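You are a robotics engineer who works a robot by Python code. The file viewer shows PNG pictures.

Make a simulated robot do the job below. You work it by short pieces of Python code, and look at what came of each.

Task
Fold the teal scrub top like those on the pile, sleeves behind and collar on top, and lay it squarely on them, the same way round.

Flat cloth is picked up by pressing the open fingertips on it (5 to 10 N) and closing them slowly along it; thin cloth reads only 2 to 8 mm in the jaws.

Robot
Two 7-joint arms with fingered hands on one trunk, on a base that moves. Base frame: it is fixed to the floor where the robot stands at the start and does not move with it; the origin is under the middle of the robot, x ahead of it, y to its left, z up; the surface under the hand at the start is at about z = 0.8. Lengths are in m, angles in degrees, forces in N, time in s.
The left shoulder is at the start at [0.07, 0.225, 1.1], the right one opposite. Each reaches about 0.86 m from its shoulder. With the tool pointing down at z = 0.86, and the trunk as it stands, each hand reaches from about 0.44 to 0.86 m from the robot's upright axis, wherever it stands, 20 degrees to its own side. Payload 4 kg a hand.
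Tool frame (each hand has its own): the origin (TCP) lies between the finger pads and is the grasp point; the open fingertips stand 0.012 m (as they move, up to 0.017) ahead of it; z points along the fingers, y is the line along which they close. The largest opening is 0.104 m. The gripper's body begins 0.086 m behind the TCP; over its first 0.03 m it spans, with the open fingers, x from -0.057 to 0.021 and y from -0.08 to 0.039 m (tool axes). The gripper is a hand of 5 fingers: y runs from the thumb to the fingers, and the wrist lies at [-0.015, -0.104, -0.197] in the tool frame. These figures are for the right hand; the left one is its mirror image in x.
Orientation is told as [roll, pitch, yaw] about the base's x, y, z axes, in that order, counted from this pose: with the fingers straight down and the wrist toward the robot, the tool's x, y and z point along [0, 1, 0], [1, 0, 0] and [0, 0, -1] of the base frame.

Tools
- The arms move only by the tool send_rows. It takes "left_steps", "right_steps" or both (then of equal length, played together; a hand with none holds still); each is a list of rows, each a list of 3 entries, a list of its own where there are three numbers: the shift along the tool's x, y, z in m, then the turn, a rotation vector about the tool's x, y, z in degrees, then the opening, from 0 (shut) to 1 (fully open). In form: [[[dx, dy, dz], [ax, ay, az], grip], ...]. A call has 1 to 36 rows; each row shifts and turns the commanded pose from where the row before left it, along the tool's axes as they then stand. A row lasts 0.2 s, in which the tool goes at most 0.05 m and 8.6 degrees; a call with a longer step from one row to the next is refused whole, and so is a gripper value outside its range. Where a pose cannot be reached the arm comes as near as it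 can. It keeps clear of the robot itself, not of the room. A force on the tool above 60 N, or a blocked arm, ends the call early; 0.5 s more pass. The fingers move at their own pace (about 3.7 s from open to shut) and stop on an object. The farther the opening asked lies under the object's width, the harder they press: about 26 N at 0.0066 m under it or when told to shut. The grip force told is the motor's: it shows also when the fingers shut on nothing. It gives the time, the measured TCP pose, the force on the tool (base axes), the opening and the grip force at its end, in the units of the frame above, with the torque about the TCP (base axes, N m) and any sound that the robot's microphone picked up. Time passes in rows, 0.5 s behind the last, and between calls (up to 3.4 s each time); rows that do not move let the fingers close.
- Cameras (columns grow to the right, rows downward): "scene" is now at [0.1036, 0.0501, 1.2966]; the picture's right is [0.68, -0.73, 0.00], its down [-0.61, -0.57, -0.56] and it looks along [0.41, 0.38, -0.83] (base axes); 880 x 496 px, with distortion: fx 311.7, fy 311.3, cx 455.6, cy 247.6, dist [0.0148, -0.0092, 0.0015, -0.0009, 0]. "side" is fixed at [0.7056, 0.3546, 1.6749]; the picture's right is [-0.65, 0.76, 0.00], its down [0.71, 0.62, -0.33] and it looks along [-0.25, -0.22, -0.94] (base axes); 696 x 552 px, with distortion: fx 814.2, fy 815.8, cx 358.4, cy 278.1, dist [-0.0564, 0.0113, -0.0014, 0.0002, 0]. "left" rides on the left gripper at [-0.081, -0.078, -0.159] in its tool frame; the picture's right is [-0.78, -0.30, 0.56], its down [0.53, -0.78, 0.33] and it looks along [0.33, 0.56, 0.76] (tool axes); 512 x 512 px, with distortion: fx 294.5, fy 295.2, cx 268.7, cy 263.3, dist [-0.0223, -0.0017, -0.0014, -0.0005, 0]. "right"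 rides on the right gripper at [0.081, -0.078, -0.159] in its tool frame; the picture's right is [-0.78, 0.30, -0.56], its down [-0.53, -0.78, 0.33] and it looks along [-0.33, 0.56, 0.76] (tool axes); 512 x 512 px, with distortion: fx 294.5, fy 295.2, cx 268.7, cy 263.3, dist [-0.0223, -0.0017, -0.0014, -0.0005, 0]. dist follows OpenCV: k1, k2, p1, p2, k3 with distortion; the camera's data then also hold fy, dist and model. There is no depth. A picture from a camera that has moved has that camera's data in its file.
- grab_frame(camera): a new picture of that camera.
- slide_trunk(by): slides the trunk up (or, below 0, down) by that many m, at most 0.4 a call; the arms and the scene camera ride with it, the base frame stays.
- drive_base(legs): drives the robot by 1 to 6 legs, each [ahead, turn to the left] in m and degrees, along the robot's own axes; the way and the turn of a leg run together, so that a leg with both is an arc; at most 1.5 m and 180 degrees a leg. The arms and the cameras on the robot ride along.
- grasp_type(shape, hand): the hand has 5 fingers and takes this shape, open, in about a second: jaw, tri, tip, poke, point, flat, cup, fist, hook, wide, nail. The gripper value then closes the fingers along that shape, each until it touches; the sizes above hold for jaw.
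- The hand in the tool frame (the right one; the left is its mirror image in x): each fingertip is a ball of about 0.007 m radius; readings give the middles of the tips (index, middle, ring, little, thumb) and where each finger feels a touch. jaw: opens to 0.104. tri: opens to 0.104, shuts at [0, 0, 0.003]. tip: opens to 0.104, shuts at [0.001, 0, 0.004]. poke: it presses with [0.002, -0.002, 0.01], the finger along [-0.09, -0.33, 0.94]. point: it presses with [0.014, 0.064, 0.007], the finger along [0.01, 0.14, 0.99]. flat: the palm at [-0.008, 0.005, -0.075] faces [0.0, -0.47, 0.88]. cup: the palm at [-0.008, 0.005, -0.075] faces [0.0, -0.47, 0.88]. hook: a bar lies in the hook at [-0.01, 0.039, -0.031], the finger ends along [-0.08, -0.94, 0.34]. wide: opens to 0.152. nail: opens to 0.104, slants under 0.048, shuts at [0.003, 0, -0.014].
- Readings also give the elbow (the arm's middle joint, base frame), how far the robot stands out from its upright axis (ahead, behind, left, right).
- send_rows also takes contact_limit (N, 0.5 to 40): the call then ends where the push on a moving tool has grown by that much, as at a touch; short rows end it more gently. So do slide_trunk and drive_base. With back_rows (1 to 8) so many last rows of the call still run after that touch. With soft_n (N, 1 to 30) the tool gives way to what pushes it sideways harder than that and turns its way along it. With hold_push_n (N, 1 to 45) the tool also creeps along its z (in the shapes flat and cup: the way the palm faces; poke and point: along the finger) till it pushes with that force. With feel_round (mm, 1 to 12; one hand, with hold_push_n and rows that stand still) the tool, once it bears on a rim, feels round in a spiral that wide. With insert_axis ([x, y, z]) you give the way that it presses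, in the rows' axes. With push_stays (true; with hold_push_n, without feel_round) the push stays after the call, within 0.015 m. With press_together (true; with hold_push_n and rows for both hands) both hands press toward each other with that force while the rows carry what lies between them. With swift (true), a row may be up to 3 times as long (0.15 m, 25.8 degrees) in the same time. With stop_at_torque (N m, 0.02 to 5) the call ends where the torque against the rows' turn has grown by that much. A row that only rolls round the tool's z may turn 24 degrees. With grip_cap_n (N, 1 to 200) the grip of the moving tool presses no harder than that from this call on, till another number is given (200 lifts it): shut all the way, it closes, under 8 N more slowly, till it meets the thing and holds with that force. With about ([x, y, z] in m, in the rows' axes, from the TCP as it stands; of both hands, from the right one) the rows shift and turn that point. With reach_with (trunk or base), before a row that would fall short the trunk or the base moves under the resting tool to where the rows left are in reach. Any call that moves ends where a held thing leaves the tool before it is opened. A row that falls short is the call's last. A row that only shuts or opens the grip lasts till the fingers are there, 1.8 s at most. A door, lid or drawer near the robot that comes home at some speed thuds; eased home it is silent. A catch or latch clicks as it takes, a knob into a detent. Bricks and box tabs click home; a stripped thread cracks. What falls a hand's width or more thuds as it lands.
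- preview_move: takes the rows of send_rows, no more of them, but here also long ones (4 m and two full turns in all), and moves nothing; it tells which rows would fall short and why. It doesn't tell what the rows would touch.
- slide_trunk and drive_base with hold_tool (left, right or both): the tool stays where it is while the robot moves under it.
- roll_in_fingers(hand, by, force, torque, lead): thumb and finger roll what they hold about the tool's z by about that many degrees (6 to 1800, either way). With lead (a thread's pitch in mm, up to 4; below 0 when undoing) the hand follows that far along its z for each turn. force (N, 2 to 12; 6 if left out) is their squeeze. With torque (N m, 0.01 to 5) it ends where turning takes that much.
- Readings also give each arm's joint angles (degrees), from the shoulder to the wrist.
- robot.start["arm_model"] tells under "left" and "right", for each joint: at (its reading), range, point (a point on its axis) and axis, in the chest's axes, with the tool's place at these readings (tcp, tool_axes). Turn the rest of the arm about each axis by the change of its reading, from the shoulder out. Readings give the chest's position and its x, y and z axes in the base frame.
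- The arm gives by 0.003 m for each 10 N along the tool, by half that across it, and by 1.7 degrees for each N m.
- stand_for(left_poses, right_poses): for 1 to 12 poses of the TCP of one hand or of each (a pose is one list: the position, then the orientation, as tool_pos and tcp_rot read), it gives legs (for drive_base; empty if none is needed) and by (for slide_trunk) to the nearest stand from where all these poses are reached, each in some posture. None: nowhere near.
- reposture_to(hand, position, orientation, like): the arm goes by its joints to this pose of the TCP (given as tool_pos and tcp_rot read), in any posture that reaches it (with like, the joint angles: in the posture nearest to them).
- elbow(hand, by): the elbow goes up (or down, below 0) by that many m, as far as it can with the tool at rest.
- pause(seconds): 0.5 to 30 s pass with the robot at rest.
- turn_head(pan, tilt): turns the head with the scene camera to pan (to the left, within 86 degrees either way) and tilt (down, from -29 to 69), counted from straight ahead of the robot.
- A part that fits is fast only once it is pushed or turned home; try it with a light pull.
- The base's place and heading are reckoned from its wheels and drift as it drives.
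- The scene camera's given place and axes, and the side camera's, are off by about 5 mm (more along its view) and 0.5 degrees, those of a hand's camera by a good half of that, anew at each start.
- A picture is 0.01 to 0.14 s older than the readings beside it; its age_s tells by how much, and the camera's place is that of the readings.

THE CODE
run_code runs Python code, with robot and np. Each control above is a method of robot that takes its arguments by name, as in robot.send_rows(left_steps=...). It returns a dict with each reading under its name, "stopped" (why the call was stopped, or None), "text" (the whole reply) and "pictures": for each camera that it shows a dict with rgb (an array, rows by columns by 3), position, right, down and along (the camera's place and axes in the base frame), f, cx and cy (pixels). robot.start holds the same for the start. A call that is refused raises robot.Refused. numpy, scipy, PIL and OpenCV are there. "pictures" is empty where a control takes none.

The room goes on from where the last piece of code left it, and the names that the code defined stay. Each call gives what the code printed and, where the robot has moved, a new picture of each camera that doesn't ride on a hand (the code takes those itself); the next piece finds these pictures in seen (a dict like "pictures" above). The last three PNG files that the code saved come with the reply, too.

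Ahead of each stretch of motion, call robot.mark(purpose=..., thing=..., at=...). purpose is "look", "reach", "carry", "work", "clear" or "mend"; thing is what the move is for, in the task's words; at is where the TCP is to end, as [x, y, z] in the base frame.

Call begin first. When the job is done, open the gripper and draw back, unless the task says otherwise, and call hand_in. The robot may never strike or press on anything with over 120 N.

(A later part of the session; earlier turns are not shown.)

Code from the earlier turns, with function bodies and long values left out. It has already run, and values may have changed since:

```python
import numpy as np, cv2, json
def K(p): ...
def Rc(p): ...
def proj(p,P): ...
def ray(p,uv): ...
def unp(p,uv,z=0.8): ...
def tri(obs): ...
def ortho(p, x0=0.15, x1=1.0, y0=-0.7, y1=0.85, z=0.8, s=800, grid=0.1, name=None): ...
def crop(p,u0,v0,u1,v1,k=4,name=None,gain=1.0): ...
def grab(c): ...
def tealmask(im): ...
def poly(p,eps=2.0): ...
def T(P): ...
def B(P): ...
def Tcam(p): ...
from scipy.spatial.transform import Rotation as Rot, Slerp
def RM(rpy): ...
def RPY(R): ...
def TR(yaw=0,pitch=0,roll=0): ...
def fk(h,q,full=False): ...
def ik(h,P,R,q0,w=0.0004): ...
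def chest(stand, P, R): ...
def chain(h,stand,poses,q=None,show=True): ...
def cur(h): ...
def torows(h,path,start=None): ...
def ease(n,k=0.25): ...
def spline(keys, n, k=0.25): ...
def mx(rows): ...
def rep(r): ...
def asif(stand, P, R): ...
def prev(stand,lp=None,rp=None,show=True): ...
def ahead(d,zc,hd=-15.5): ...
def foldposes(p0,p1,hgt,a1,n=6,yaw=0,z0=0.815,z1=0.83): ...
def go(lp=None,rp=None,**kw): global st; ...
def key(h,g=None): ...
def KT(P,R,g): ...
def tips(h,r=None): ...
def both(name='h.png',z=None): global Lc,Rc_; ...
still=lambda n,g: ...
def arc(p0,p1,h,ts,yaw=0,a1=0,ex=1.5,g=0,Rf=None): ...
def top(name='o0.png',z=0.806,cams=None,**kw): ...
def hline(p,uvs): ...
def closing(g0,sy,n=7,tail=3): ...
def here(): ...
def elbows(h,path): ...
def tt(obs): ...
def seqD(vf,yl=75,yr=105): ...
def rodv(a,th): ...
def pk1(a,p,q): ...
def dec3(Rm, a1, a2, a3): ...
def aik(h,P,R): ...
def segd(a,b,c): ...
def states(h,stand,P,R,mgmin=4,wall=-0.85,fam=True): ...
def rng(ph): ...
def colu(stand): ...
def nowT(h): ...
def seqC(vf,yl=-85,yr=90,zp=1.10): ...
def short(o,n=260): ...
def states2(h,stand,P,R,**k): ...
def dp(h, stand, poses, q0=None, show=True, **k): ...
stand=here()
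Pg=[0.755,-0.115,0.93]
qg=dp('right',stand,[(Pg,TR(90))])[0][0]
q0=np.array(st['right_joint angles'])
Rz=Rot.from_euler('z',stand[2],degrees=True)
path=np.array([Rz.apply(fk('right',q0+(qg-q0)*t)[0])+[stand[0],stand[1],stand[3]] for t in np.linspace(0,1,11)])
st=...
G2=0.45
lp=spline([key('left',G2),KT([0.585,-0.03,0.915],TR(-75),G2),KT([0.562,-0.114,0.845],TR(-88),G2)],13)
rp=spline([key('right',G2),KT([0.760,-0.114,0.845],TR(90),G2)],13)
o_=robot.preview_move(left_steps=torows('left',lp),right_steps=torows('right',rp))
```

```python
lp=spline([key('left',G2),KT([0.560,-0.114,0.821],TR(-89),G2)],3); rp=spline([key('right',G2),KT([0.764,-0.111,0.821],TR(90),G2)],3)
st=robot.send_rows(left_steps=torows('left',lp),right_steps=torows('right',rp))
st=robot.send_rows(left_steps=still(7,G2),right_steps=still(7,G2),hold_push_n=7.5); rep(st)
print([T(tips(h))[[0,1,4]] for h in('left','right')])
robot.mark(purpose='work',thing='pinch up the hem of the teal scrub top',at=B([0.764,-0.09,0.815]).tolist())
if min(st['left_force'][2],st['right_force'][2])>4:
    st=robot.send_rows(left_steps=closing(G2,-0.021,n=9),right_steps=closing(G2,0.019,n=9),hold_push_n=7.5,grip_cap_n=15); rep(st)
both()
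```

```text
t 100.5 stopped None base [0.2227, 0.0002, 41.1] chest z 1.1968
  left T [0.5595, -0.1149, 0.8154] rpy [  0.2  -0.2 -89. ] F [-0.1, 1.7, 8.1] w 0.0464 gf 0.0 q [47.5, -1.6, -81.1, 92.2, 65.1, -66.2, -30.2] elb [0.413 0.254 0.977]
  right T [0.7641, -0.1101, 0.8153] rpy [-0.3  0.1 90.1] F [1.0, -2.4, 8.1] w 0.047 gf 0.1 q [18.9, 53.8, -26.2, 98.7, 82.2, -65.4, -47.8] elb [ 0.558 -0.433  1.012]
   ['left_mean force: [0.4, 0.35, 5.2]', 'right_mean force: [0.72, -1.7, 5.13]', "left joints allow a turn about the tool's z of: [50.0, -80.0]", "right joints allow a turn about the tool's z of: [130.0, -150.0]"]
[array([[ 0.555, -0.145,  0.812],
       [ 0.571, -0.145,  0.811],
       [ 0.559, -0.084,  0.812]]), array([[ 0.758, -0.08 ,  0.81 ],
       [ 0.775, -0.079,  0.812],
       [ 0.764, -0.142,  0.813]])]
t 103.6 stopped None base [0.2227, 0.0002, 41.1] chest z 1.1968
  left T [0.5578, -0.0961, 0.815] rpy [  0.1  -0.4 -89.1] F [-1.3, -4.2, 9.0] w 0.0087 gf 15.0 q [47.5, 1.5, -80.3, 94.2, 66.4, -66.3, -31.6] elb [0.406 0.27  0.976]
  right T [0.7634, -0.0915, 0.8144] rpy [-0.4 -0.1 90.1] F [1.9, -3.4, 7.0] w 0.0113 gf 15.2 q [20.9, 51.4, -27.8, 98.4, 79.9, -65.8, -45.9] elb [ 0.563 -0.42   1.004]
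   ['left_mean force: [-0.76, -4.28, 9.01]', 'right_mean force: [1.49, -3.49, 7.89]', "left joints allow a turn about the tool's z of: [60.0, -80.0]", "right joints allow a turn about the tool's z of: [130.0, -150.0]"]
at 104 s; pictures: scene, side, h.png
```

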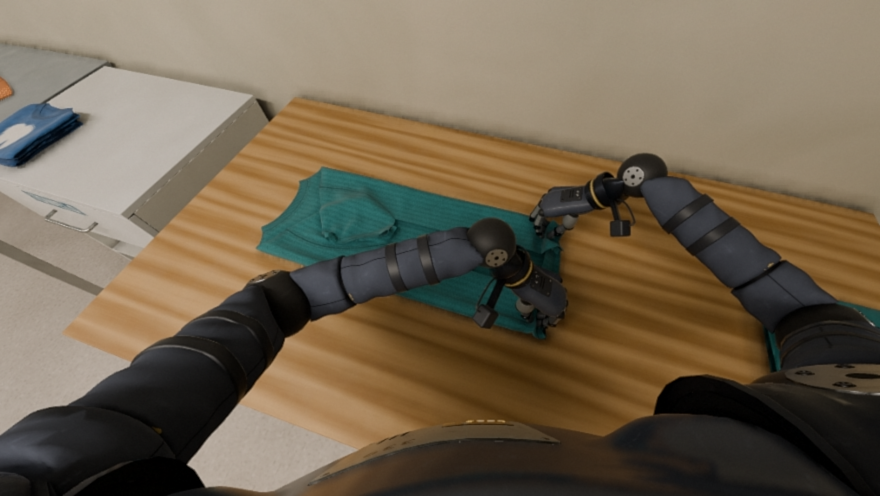

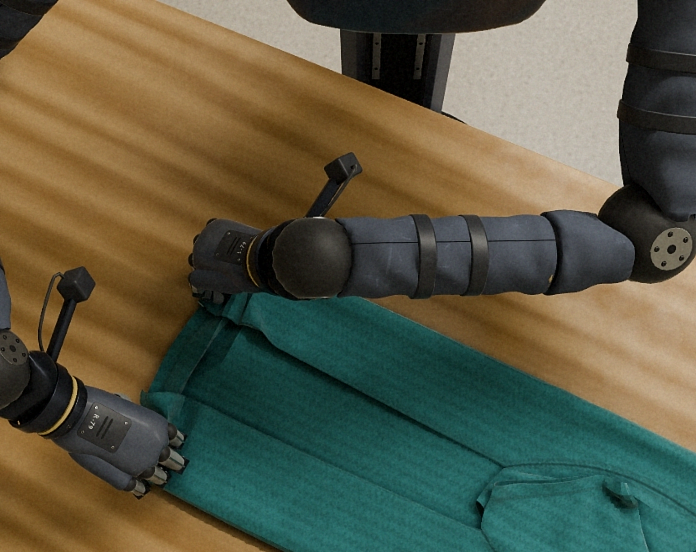

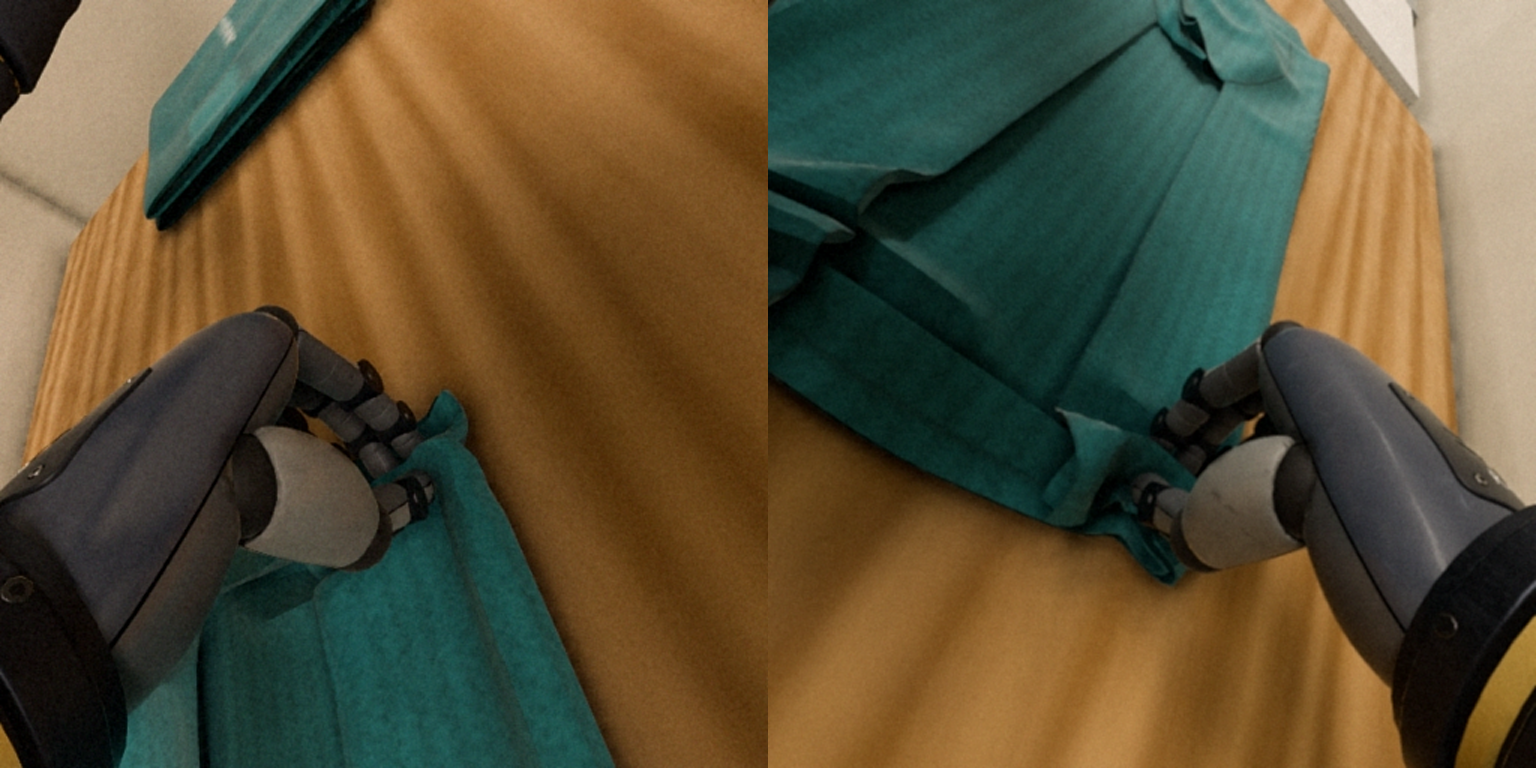

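```python
robot.mark(purpose='work',thing='fold the teal scrub top in half, hem to shoulders',at=B([0.763,0.26,0.84]).tolist())
lp=spline([key('left',0),KT([0.559,-0.112,0.88],TR(-89),0),KT([0.561,-0.125,1.0],TR(-88),0),KT([0.561,-0.115,1.06],TR(-87),0)],14)
rp=spline([key('right',0),KT([0.763,-0.108,0.88],TR(90),0),KT([0.763,-0.121,1.0],TR(90),0),KT([0.763,-0.111,1.06],TR(90),0)],14)
o_=robot.preview_move(left_steps=torows('left',lp),right_steps=torows('right',rp)); print(short(o_),mx(torows('left',lp)),mx(torows('right',rp)))
if 'every row' in o_['text']:
    go(lp,rp); both(); S=grab('scene'); D=grab('side'); top()
```

```text
['every row is in reach'] (np.float64(0.02179586220591725), np.float64(0.35610362301444315)) (np.float64(0.021854791721498856), np.float64(0.13622295563972578))
t 107.0 stopped None base [0.2227, 0.0002, 41.1] chest z 1.1976
  left T [0.5633, -0.1136, 1.0549] rpy [ -0.1   0.2 -86.8] F [0.4, -1.0, -0.7] w 0.007 gf 15.1 q [95.6, -1.6, -85.2, 101.0, 102.9, -57.2, -10.7] elb [0.487 0.288 1.232]
  right T [0.7651, -0.1106, 1.0553] rpy [ 0.4  0.3 90.1] F [1.0, -1.7, -0.8] w 0.0058 gf 14.9 q [46.6, 58.6, -21.6, 106.8, 95.3, -91.2, -27.7] elb [ 0.619 -0.422  1.089]
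   ["left joints allow a turn about the tool's z of: [60.0, -90.0]", "right joints allow a turn about the tool's z of: [200.0, -150.0]"]
at 108 s; pictures: scene, side, h.png, o0.png
```

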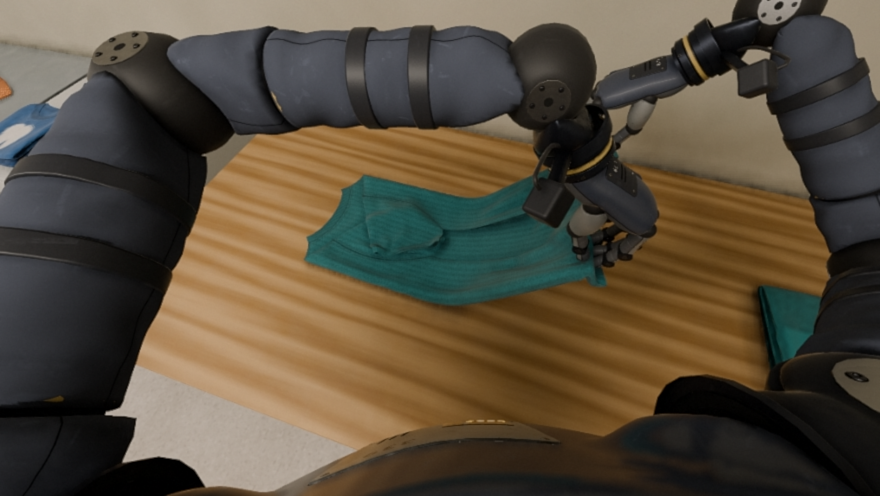

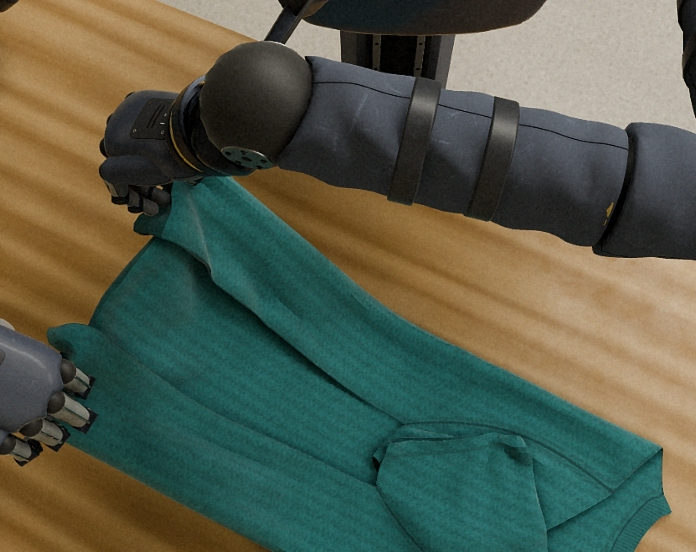

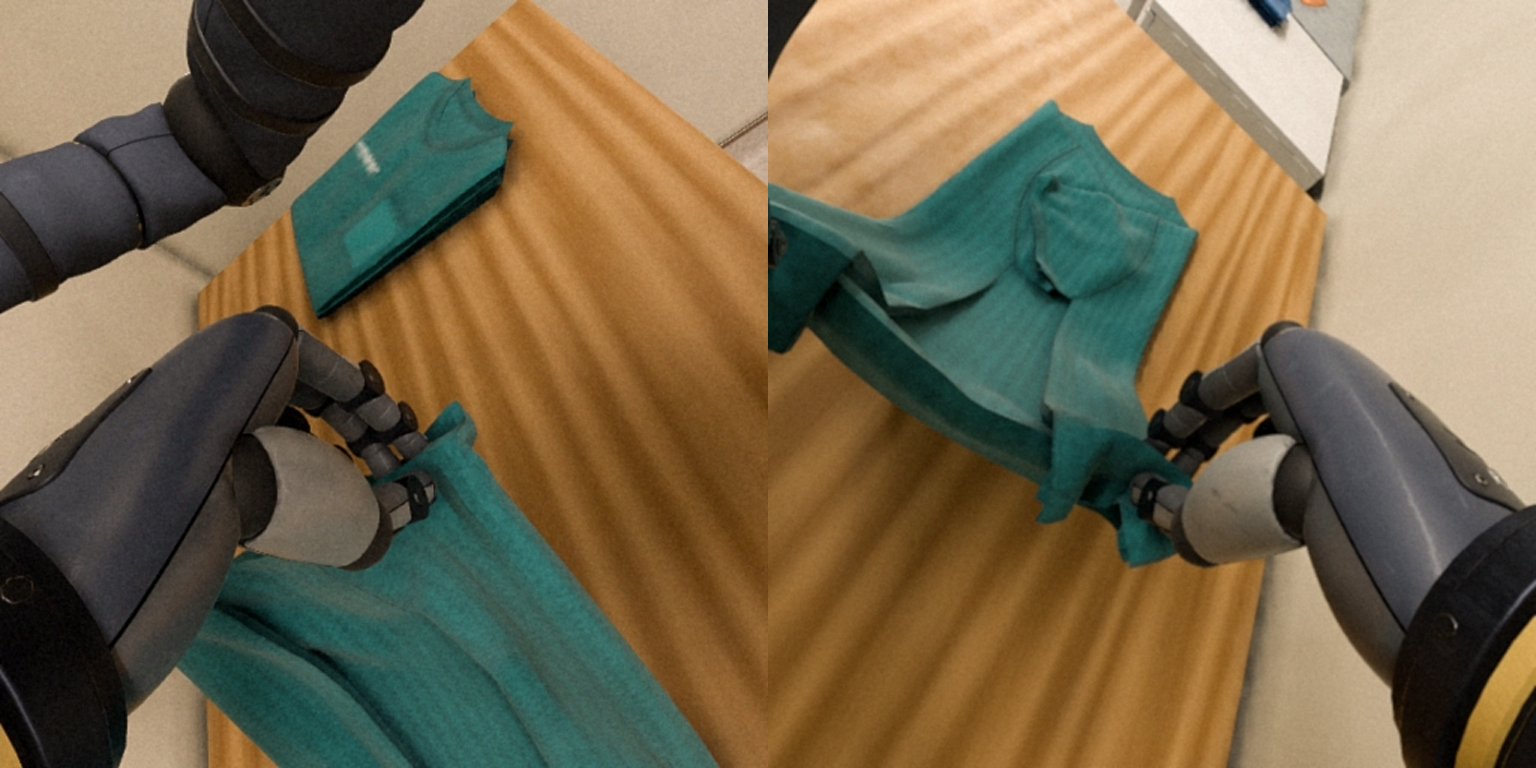

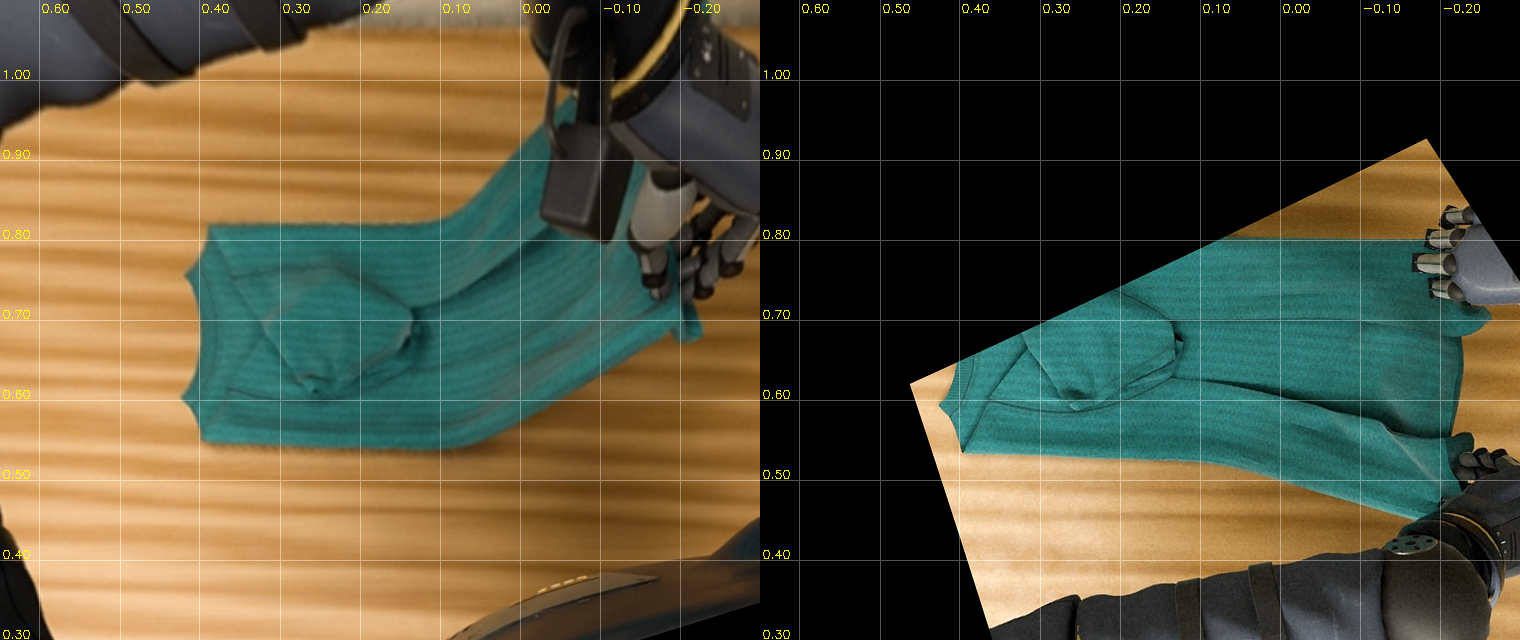

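```python
LP1=Lc; 
def laypath(h,pitch0=20,pitch1=10,toe=15):
    v=-0.556 if h=='left' else -0.76; y=-toe if h=='left' else toe
    pts=[(0.38,1.22),(0.43,1.14),(0.53,1.07),(0.64,0.98),(0.745,0.865)]
    return [([u,v,z],Rot.from_euler('z',15.5,degrees=True).as_matrix()@Rot.from_euler('y',pitch0+(pitch1-pitch0)*i/4,degrees=True).as_matrix()@RM([0,0,y])) for i,(u,z) in enumerate(pts)]
def headclear(h,stand,P,R):
    p,Rr=chest(stand,P,R); W=p+Rr@np.array([0.015 if h=='left' else -0.015,-0.104,-0.197]); return np.linalg.norm(W-[0.04,0,0.2])
res=[]
for u0 in(0.08,0.12,0.16,0.2):
 for v0 in(-0.28,-0.34,-0.40,-0.46):
  for hd in(-40,-30,-20,-10):
   for zc in(1.2,1.28,1.36):
    stand=(u0,v0,hd,zc)
    if colu(stand)>0.235: continue
    sc=[]
    for h in('left','right'):
        for P,R in laypath(h):
            Q,mg,E,ph=states2(h,stand,P,R,wall=-0.84); k=(ph>0)&(ph<115)
            sc.append(mg[k].max() if k.any() else -1)
            if sc[-1]<0: break
        if sc[-1]<0: break
    if min(sc)>0: res.append((round(min(sc)),stand,np.round(sc).astype(int).tolist(),round(headclear('left',stand,*laypath('left')[0]),2)))
for x in sorted(res,key=lambda a:-a[0])[:25]: print(x)
```

```text
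(13, (0.16, -0.28, -20, 1.2), [13, 16, 23, 27, 23, 29, 36, 36, 50, 35], np.float64(0.27))
(13, (0.2, -0.28, -30, 1.2), [13, 20, 29, 36, 40, 28, 32, 44, 50, 33], np.float64(0.25))
(12, (0.16, -0.28, -20, 1.28), [13, 15, 23, 26, 19, 31, 31, 35, 56, 12], np.float64(0.28))
(9, (0.2, -0.28, -20, 1.2), [9, 13, 20, 26, 25, 27, 31, 30, 50, 54], np.float64(0.25))
(8, (0.2, -0.28, -20, 1.28), [8, 11, 20, 25, 22, 27, 26, 30, 57, 43], np.float64(0.25))
(7, (0.2, -0.28, -20, 1.36), [7, 10, 20, 24, 16, 21, 24, 39, 63, 16], np.float64(0.28))
(6, (0.2, -0.34, -10, 1.36), [6, 9, 19, 22, 13, 7, 8, 19, 42, 55], np.float64(0.24))
at 108 s; pictures: none, as the robot has not moved
```

```python
res=[]
for u0 in(0.16,0.19,0.21):
 for v0 in(-0.21,-0.24,-0.27,-0.30):
  for hd in(-45,-37,-30,-23):
   for zc in(1.15,1.22):
    stand=(u0,v0,hd,zc)
    if colu(stand)>0.237: continue
    sc=[]
    for h in('left','right'):
        for P,R in laypath(h):
            Q,mg,E,ph=states2(h,stand,P,R,wall=-0.84); k=(ph>0)&(ph<125)
            sc.append(mg[k].max() if k.any() else -1)
            if sc[-1]<0: break
        if sc[-1]<0: break
    if min(sc)>0: res.append((round(min(sc)),stand,np.round(sc).astype(int).tolist(),round(headclear('left',stand,*laypath('left')[0]),2)))
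for x in sorted(res,key=lambda a:-a[0])[:16]: print(x)
for stand in[(0.19,-0.26,35,1.22),(0.19,-0.26,45,1.22),(0.18,-0.28,42,1.22)]:
  print(stand,colu(stand))
  dp('left',stand,[([0.565,0.09,0.82],TR(75)),([0.565,0.07,1.0],TR(75)),([0.565,0.05,1.22],TR(75))])
  dp('right',stand,[([0.765,0.09,0.82],TR(105)),([0.765,0.07,1.0],TR(105)),([0.765,0.05,1.22],TR(105))])
```

```text
(22, (0.19, -0.3, -30, 1.22), [22, 26, 33, 38, 43, 29, 28, 23, 52, 30], np.float64(0.24))
(20, (0.21, -0.3, -30, 1.22), [20, 23, 31, 37, 43, 30, 31, 20, 52, 42], np.float64(0.23))
(19, (0.16, -0.3, -23, 1.22), [20, 22, 29, 34, 32, 30, 31, 19, 52, 30], np.float64(0.26))
(19, (0.21, -0.3, -37, 1.22), [21, 29, 27, 34, 43, 28, 36, 35, 51, 19], np.float64(0.22))
(17, (0.16, -0.3, -23, 1.15), [17, 23, 29, 33, 33, 24, 32, 23, 49, 39], np.float64(0.27))
(17, (0.19, -0.3, -23, 1.22), [17, 19, 27, 33, 33, 30, 29, 24, 42, 47], np.float64(0.24))
(16, (0.19, -0.3, -23, 1.15), [16, 20, 27, 33, 34, 24, 32, 25, 41, 53], np.float64(0.25))
(16, (0.21, -0.27, -30, 1.22), [16, 19, 28, 35, 38, 30, 34, 44, 51, 33], np.float64(0.25))
(15, (0.16, -0.27, -23, 1.22), [15, 18, 24, 29, 26, 30, 35, 42, 51, 15], np.float64(0.28))
(15, (0.19, -0.27, -30, 1.15), [15, 22, 30, 36, 39, 23, 27, 39, 48, 29], np.float64(0.28))
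(15, (0.19, -0.3, -30, 1.15), [15, 24, 34, 37, 44, 23, 29, 37, 49, 39], np.float64(0.25))
(14, (0.16, -0.27, -23, 1.15), [14, 18, 24, 29, 27, 23, 31, 38, 48, 29], np.float64(0.29))
(14, (0.21, -0.27, -30, 1.15), [14, 20, 28, 35, 39, 23, 31, 39, 48, 41], np.float64(0.27))
(14, (0.21, -0.3, -30, 1.15), [14, 23, 32, 38, 42, 24, 31, 27, 49, 45], np.float64(0.24))
(14, (0.21, -0.3, -23, 1.15), [14, 19, 26, 32, 34, 24, 32, 28, 28, 58], np.float64(0.24))
(14, (0.21, -0.3, -23, 1.22), [14, 17, 25, 32, 33, 29, 26, 26, 38, 55], np.float64(0.23))
(0.19, -0.26, 35, 1.22) 0.20762791946034476
   l [0.565 0.09  0.82 ] [  85.   12. -121.   97.   52.  -85.  138.] mg 25 elb [0.35 0.19 1.18] sw 110 -5..135
   l [0.565 0.07  1.   ] [ 112.   12. -117.  109.   76.  -88.  135.] mg 26 elb [0.34 0.18 1.33] sw 119 95..155
   l [0.565 0.05  1.22 ] [ 141.   11. -113.   98.  105.  -92.  114.] mg 23 elb [0.27 0.12 1.47] sw 135 115..175
   r [0.765 0.09  0.82 ] [ 64.   9. -67.  37.  91. -56. -57.] mg 32 elb [ 0.64 -0.26  1.08] sw 65 -40..125
   r [0.765 0.07  1.   ] [ 77.  21. -69.  61.  93. -68. -37.] mg 44 elb [ 0.69 -0.31  1.16] sw 70 -25..130
   r [0.765 0.05  1.22 ] [100.  19. -67.  52. 103. -86. -33.] mg 29 elb [ 0.68 -0.3   1.28] sw 70 10..125
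(0.19, -0.26, 45, 1.22) 0.22535533905932736
   l [0.565 0.09  0.82 ] [  78.    3. -113.   88.   47.  -87.  127.] mg 26 elb [0.31 0.18 1.15] sw 100 0..140
   l [0.565 0.07  1.   ] [ 106.    2. -110.   99.   73.  -90.  127.] mg 24 elb [0.31 0.17 1.31] sw 115 90..160
   l [0.565 0.05  1.22 ] [ 134.    2. -104.   89.  100.  -94.  110.] mg 20 elb [0.26 0.11 1.45] sw 130 110..175
   r [0.765 0.09  0.82 ] [ 61.  29. -71.  57.  93. -51. -46.] mg 52 elb [ 0.69 -0.29  1.08] sw 75 -135..-125,-50..125
   r [0.765 0.07  1.   ] [ 76.  39. -70.  75.  95. -65. -30.] mg 50 elb [ 0.72 -0.32  1.16] sw 75 -20..130
   r [0.765 0.05  1.22 ] [ 99.  37. -68.  67. 103. -85. -26.] mg 29 elb [ 0.72 -0.31  1.27] sw 70 -140..-135,25..125
(0.18, -0.28, 42, 1.22) 0.2101258904576088
   l [0.565 0.09  0.82 ] [  81.    7. -116.   88.   49.  -83.  128.] mg 29 elb [0.31 0.17 1.16] sw 105 0..140
   l [0.565 0.07  1.   ] [ 106.    7. -112.   99.   72.  -89.  126.] mg 25 elb [0.3  0.16 1.31] sw 115 85..160
   l [0.565 0.05  1.22 ] [ 134.    5. -107.   89.  100.  -93.  108.] mg 21 elb [0.25 0.1  1.45] sw 130 -180..-180,110..175
   r [0.765 0.09  0.82 ] [ 64.  18. -69.  41.  94. -54. -54.] mg 39 elb [ 0.65 -0.27  1.08] sw 70 -140..-115,-65..125
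   r [0.765 0.07  1.   ] [ 79.  30. -73.  63.  97. -65. -35.] mg 50 elb [ 0.7  -0.32  1.17] sw 75 -40..130
   r [0.765 0.05  1.22 ] [100.  27. -68.  55. 102. -85. -31.] mg 29 elb [ 0.69 -0.3   1.28] sw 70 -140..-130,15..125
at 108 s; pictures: none, as the robot has not moved
```

```python
pts=[(-0.02,1.072,0.3),(0.06,1.06,0.5),(0.15,0.995,0.7),(0.24,0.915,0.9),(0.315,0.85,1)]
lp=spline([key('left',0)]+[KT([0.563+0.006*f,v-0.002,z],TR(-87),0) for v,z,f in pts],24)
rp=spline([key('right',0)]+[KT([0.765+0.007*f,v+0.002,z],TR(90),0) for v,z,f in pts],24)
o_=robot.preview_move(left_steps=torows('left',lp),right_steps=torows('right',rp)); print(short(o_),mx(torows('left',lp)),mx(torows('right',rp)))
if 'every row' in o_['text']:
    go(lp,rp); both(); S=grab('scene'); D=grab('side'); top(z=0.812)
```

```text
['every row is in reach'] (np.float64(0.026878188570089886), np.float64(0.07440761153002294)) (np.float64(0.0269186365847116), np.float64(0.12535798561874173))
t 113.1 stopped None base [0.2227, 0.0002, 41.1] chest z 1.1972
  left T [0.5688, 0.3136, 0.8506] rpy [  0.    0.  -87.1] F [-1.3, -1.6, 0.6] w 0.007 gf 14.9 q [67.7, 47.5, -83.2, 87.2, 112.7, -71.1, -82.1] elb [0.28  0.478 1.109]
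  right T [0.7725, 0.3184, 0.8513] rpy [ 0.  -0.4 90.2] F [0.2, -0.9, 1.2] w 0.0058 gf 15.2 q [67.0, -7.8, -59.3, 31.6, 72.0, -55.3, -38.1] elb [ 0.618 -0.046  1.08 ]
   ["left joints allow a turn about the tool's z of: [120.0, -210.0]", "right joints allow a turn about the tool's z of: [80.0, 0.0]"]
at 114 s; pictures: scene, side, h.png, o0.png
```

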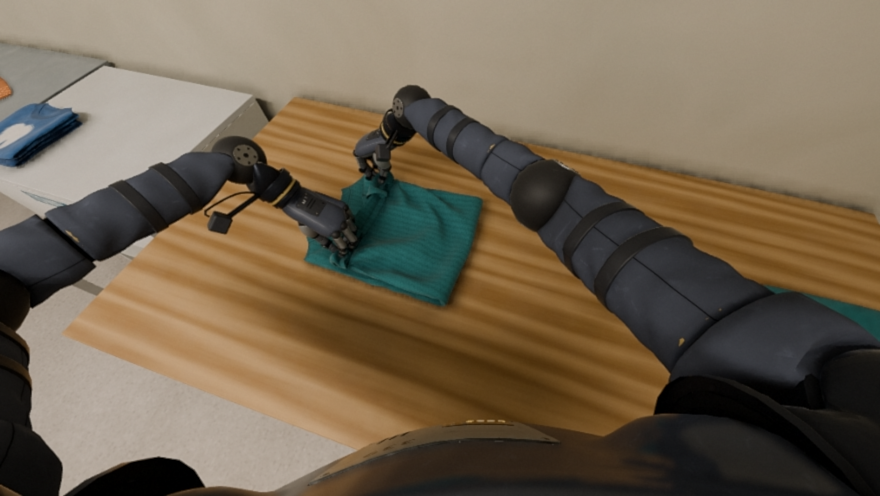

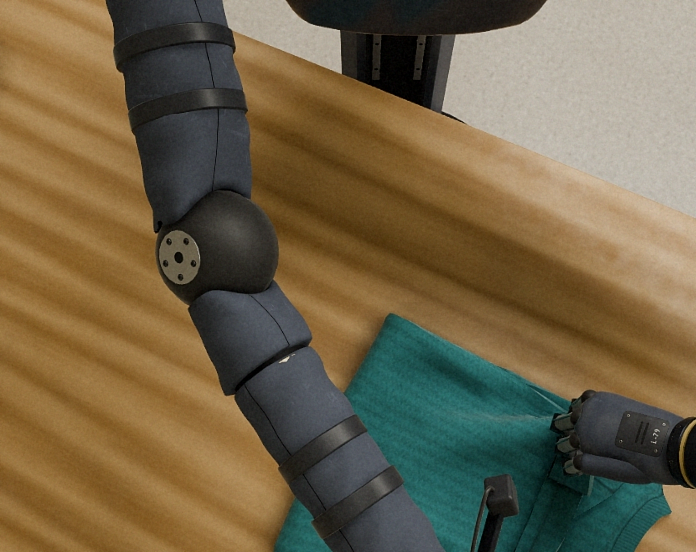

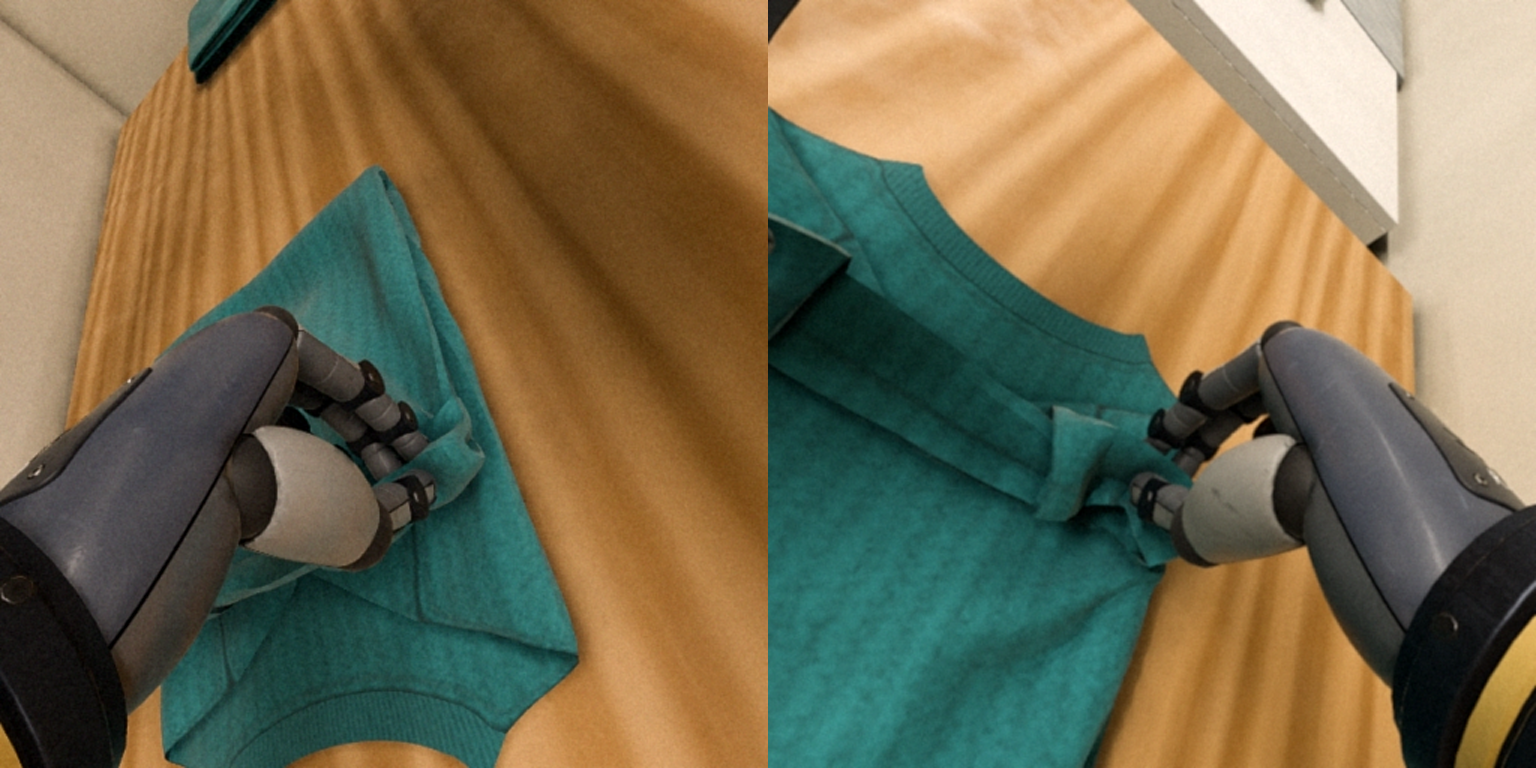

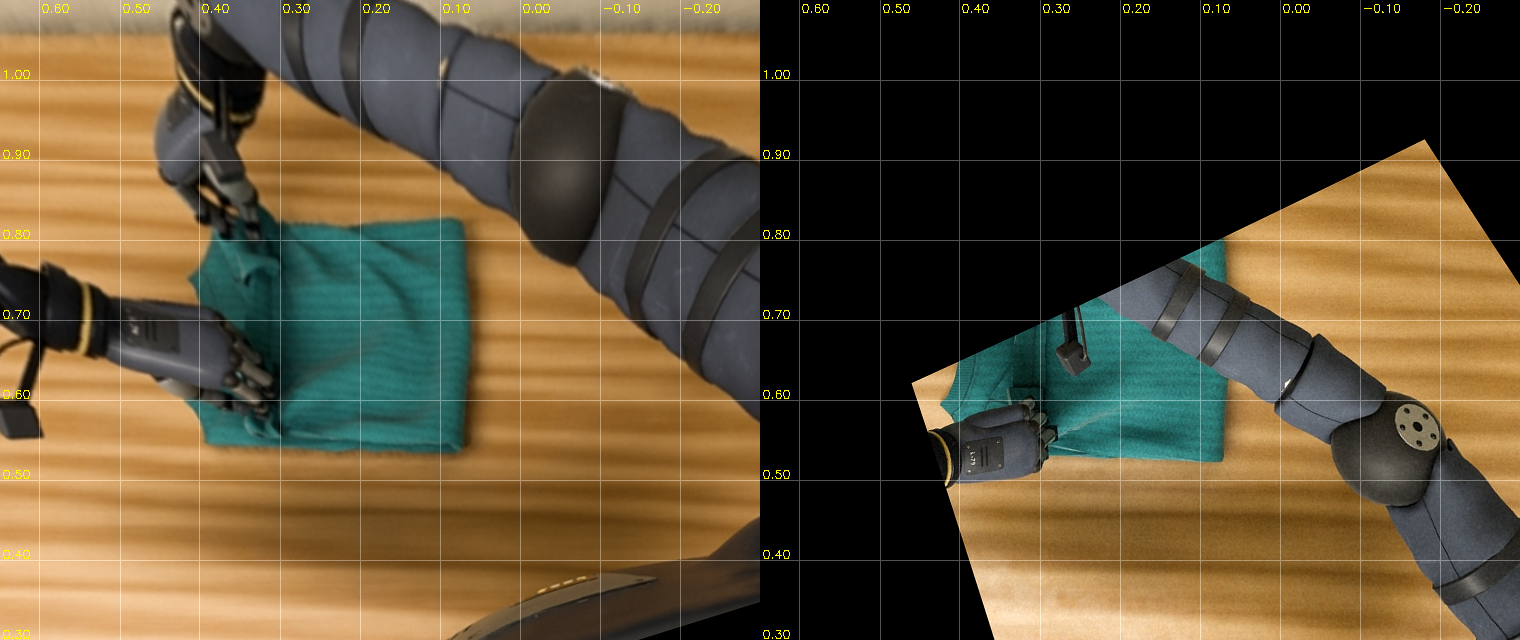

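```python
robot.mark(purpose='clear',thing='hem of the teal scrub top',at=B([0.772,0.32,0.85]).tolist())
lp=spline([key('left',0),KT([0.569,0.326,0.850],TR(-87,8),0.25),KT([0.569,0.312,0.858],TR(-87,12),0.4)],8)
rp=spline([key('right',0),KT([0.772,0.328,0.850],TR(90,-10),0.25),KT([0.772,0.314,0.858],TR(90,-18),0.4)],8)
o_=robot.preview_move(left_steps=torows('left',lp),right_steps=torows('right',rp)); print(short(o_),mx(torows('left',lp)),mx(torows('right',rp)))
if 'every row' in o_['text']:
    go(lp,rp); both(); S=grab('scene'); D=grab('side'); top(z=0.82,x0=0.45,x1=0.9,y0=0,y1=0.5,s=1500,grid=0.05)
```

```text
['every row is in reach'] (np.float64(0.008299131798816872), np.float64(1.8182763575675156)) (np.float64(0.006723384937476895), np.float64(2.6669815503365424))
t 116.7 stopped None base [0.2227, 0.0002, 41.1] chest z 1.1966
  left T [0.5694, 0.3124, 0.8579] rpy [  0.1  12.  -86.8] F [-0.4, 1.1, 0.6] w 0.04 gf 0.0 q [73.8, 46.2, -88.9, 94.2, 101.5, -70.1, -69.5] elb [0.293 0.478 1.129]
  right T [0.7726, 0.3136, 0.858] rpy [ -0.1 -17.7  89.7] F [1.2, -0.8, 0.0] w 0.042 gf 0.1 q [59.7, 5.2, -62.4, 51.1, 84.1, -40.6, -40.8] elb [ 0.638 -0.119  1.038]
   ["left joints allow a turn about the tool's z of: [130.0, -150.0]", "right joints allow a turn about the tool's z of: [10.0, -20.0]"]
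at 117 s; pictures: scene, side, h.png, o0.png
```

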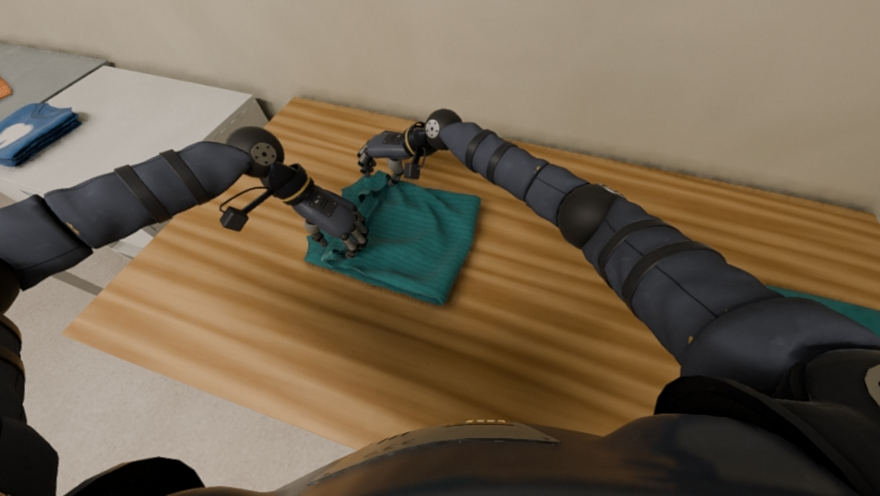

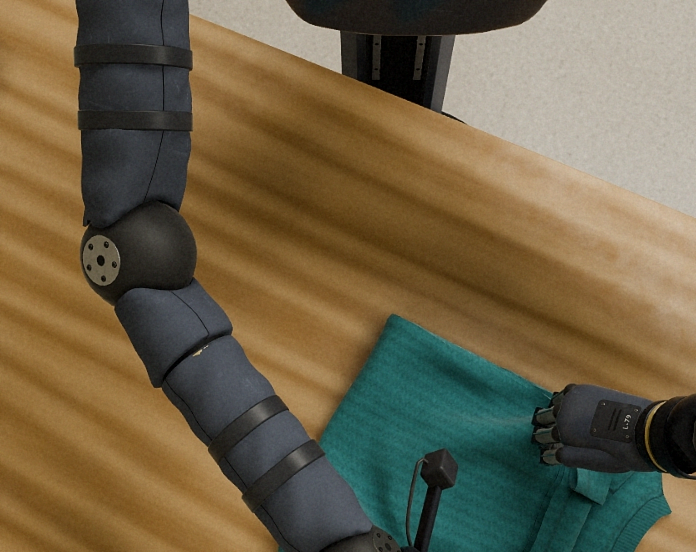

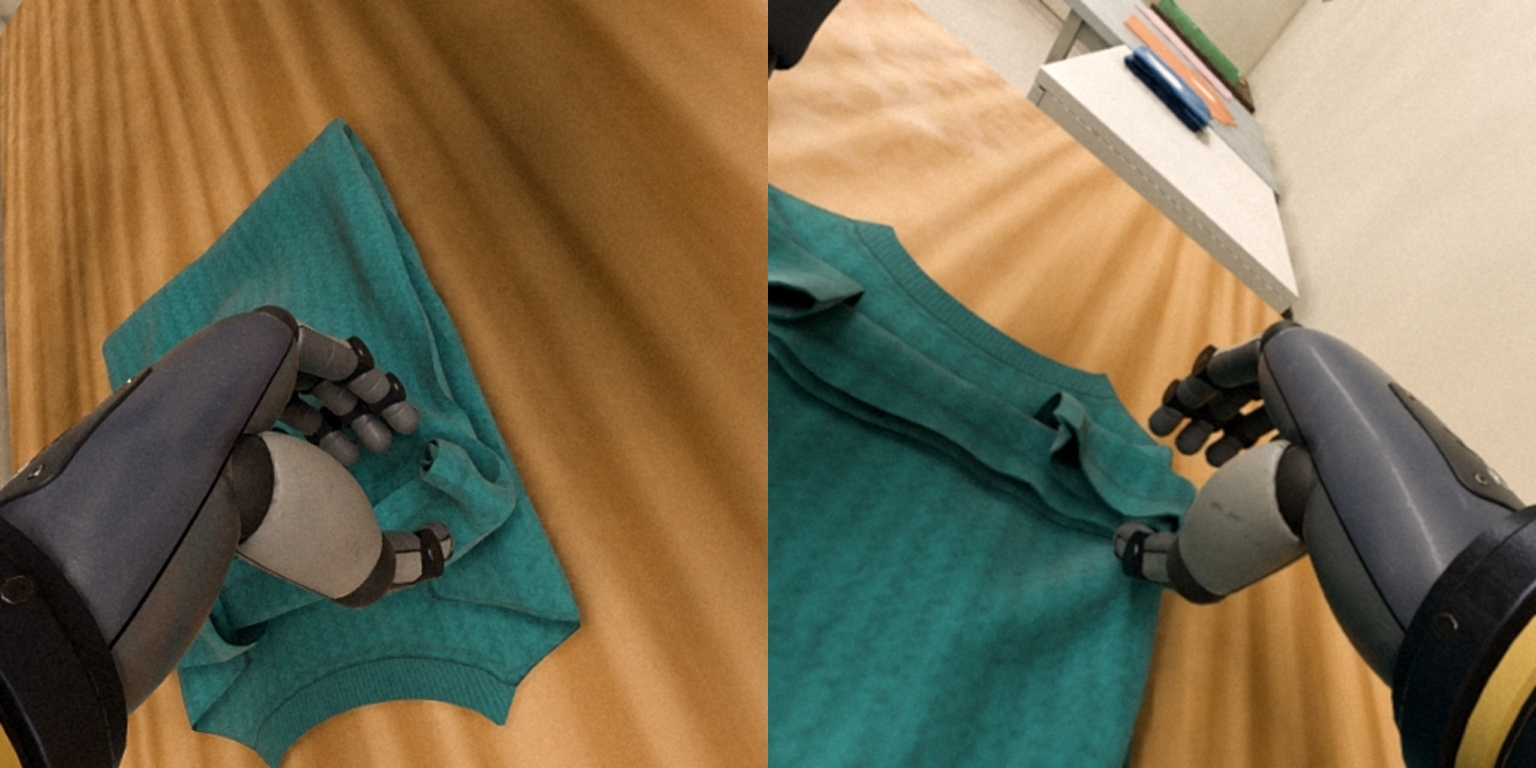

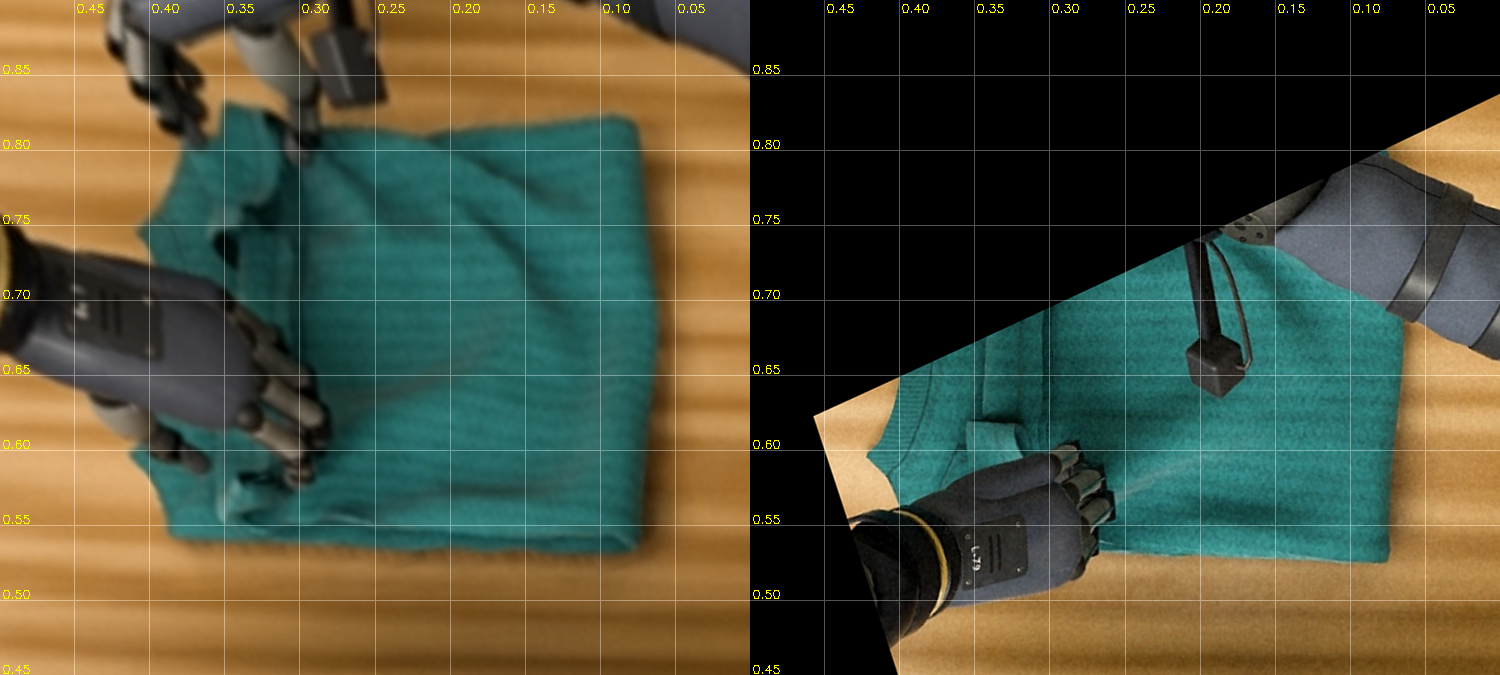

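```python
robot.mark(purpose='work',thing='smooth the hem of the teal scrub top',at=B([0.768,0.405,0.88]).tolist())
lp=spline([key('left',0.4),KT([0.569,0.316,0.843],TR(-87,14),0.45),KT([0.568,0.36,0.843],TR(-87,15),0.5),KT([0.567,0.412,0.842],TR(-87,15),0.5),KT([0.567,0.425,0.885],TR(-85,15),0.5)],15)
rp=spline([key('right',0.4),KT([0.770,0.318,0.846],TR(88,-20),0.45),KT([0.768,0.362,0.847],TR(85,-24),0.5),KT([0.768,0.408,0.846],TR(82,-27),0.5),KT([0.768,0.415,0.89],TR(80,-27),0.5)],15)
o_=robot.preview_move(left_steps=torows('left',lp),right_steps=torows('right',rp)); print(short(o_),mx(torows('left',lp)),mx(torows('right',rp)))
if 'every row' in o_['text']:
    go(lp,rp); both(); S=grab('scene'); D=grab('side'); top(z=0.82,x0=0.45,x1=0.9,y0=0,y1=0.5,s=1500,grid=0.05)
```

```text
['every row is in reach'] (np.float64(0.01502423135417796), np.float64(0.9161411327433642)) (np.float64(0.015114790329751005), np.float64(1.5059719958458733))
t 120.5 stopped None base [0.2227, 0.0002, 41.1] chest z 1.1965
  left T [0.5667, 0.4237, 0.8854] rpy [ -0.2  14.9 -85.3] F [-1.3, -1.0, -1.5] w 0.0513 gf 0.0 q [76.5, 51.0, -85.9, 82.4, 104.6, -79.1, -82.6] elb [0.27  0.489 1.146]
  right T [0.7671, 0.4151, 0.8899] rpy [  0.  -27.3  80.2] F [1.0, -2.9, -1.6] w 0.051 gf 0.0 q [70.1, -8.3, -84.6, 33.1, 111.1, -18.1, -43.0] elb [ 0.619 -0.041  1.088]
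   ["left joints allow a turn about the tool's z of: [110.0, -220.0]", "right joints allow a turn about the tool's z of: [0.0, 0.0]"]
at 120 s; pictures: scene, side, h.png, o0.png
```

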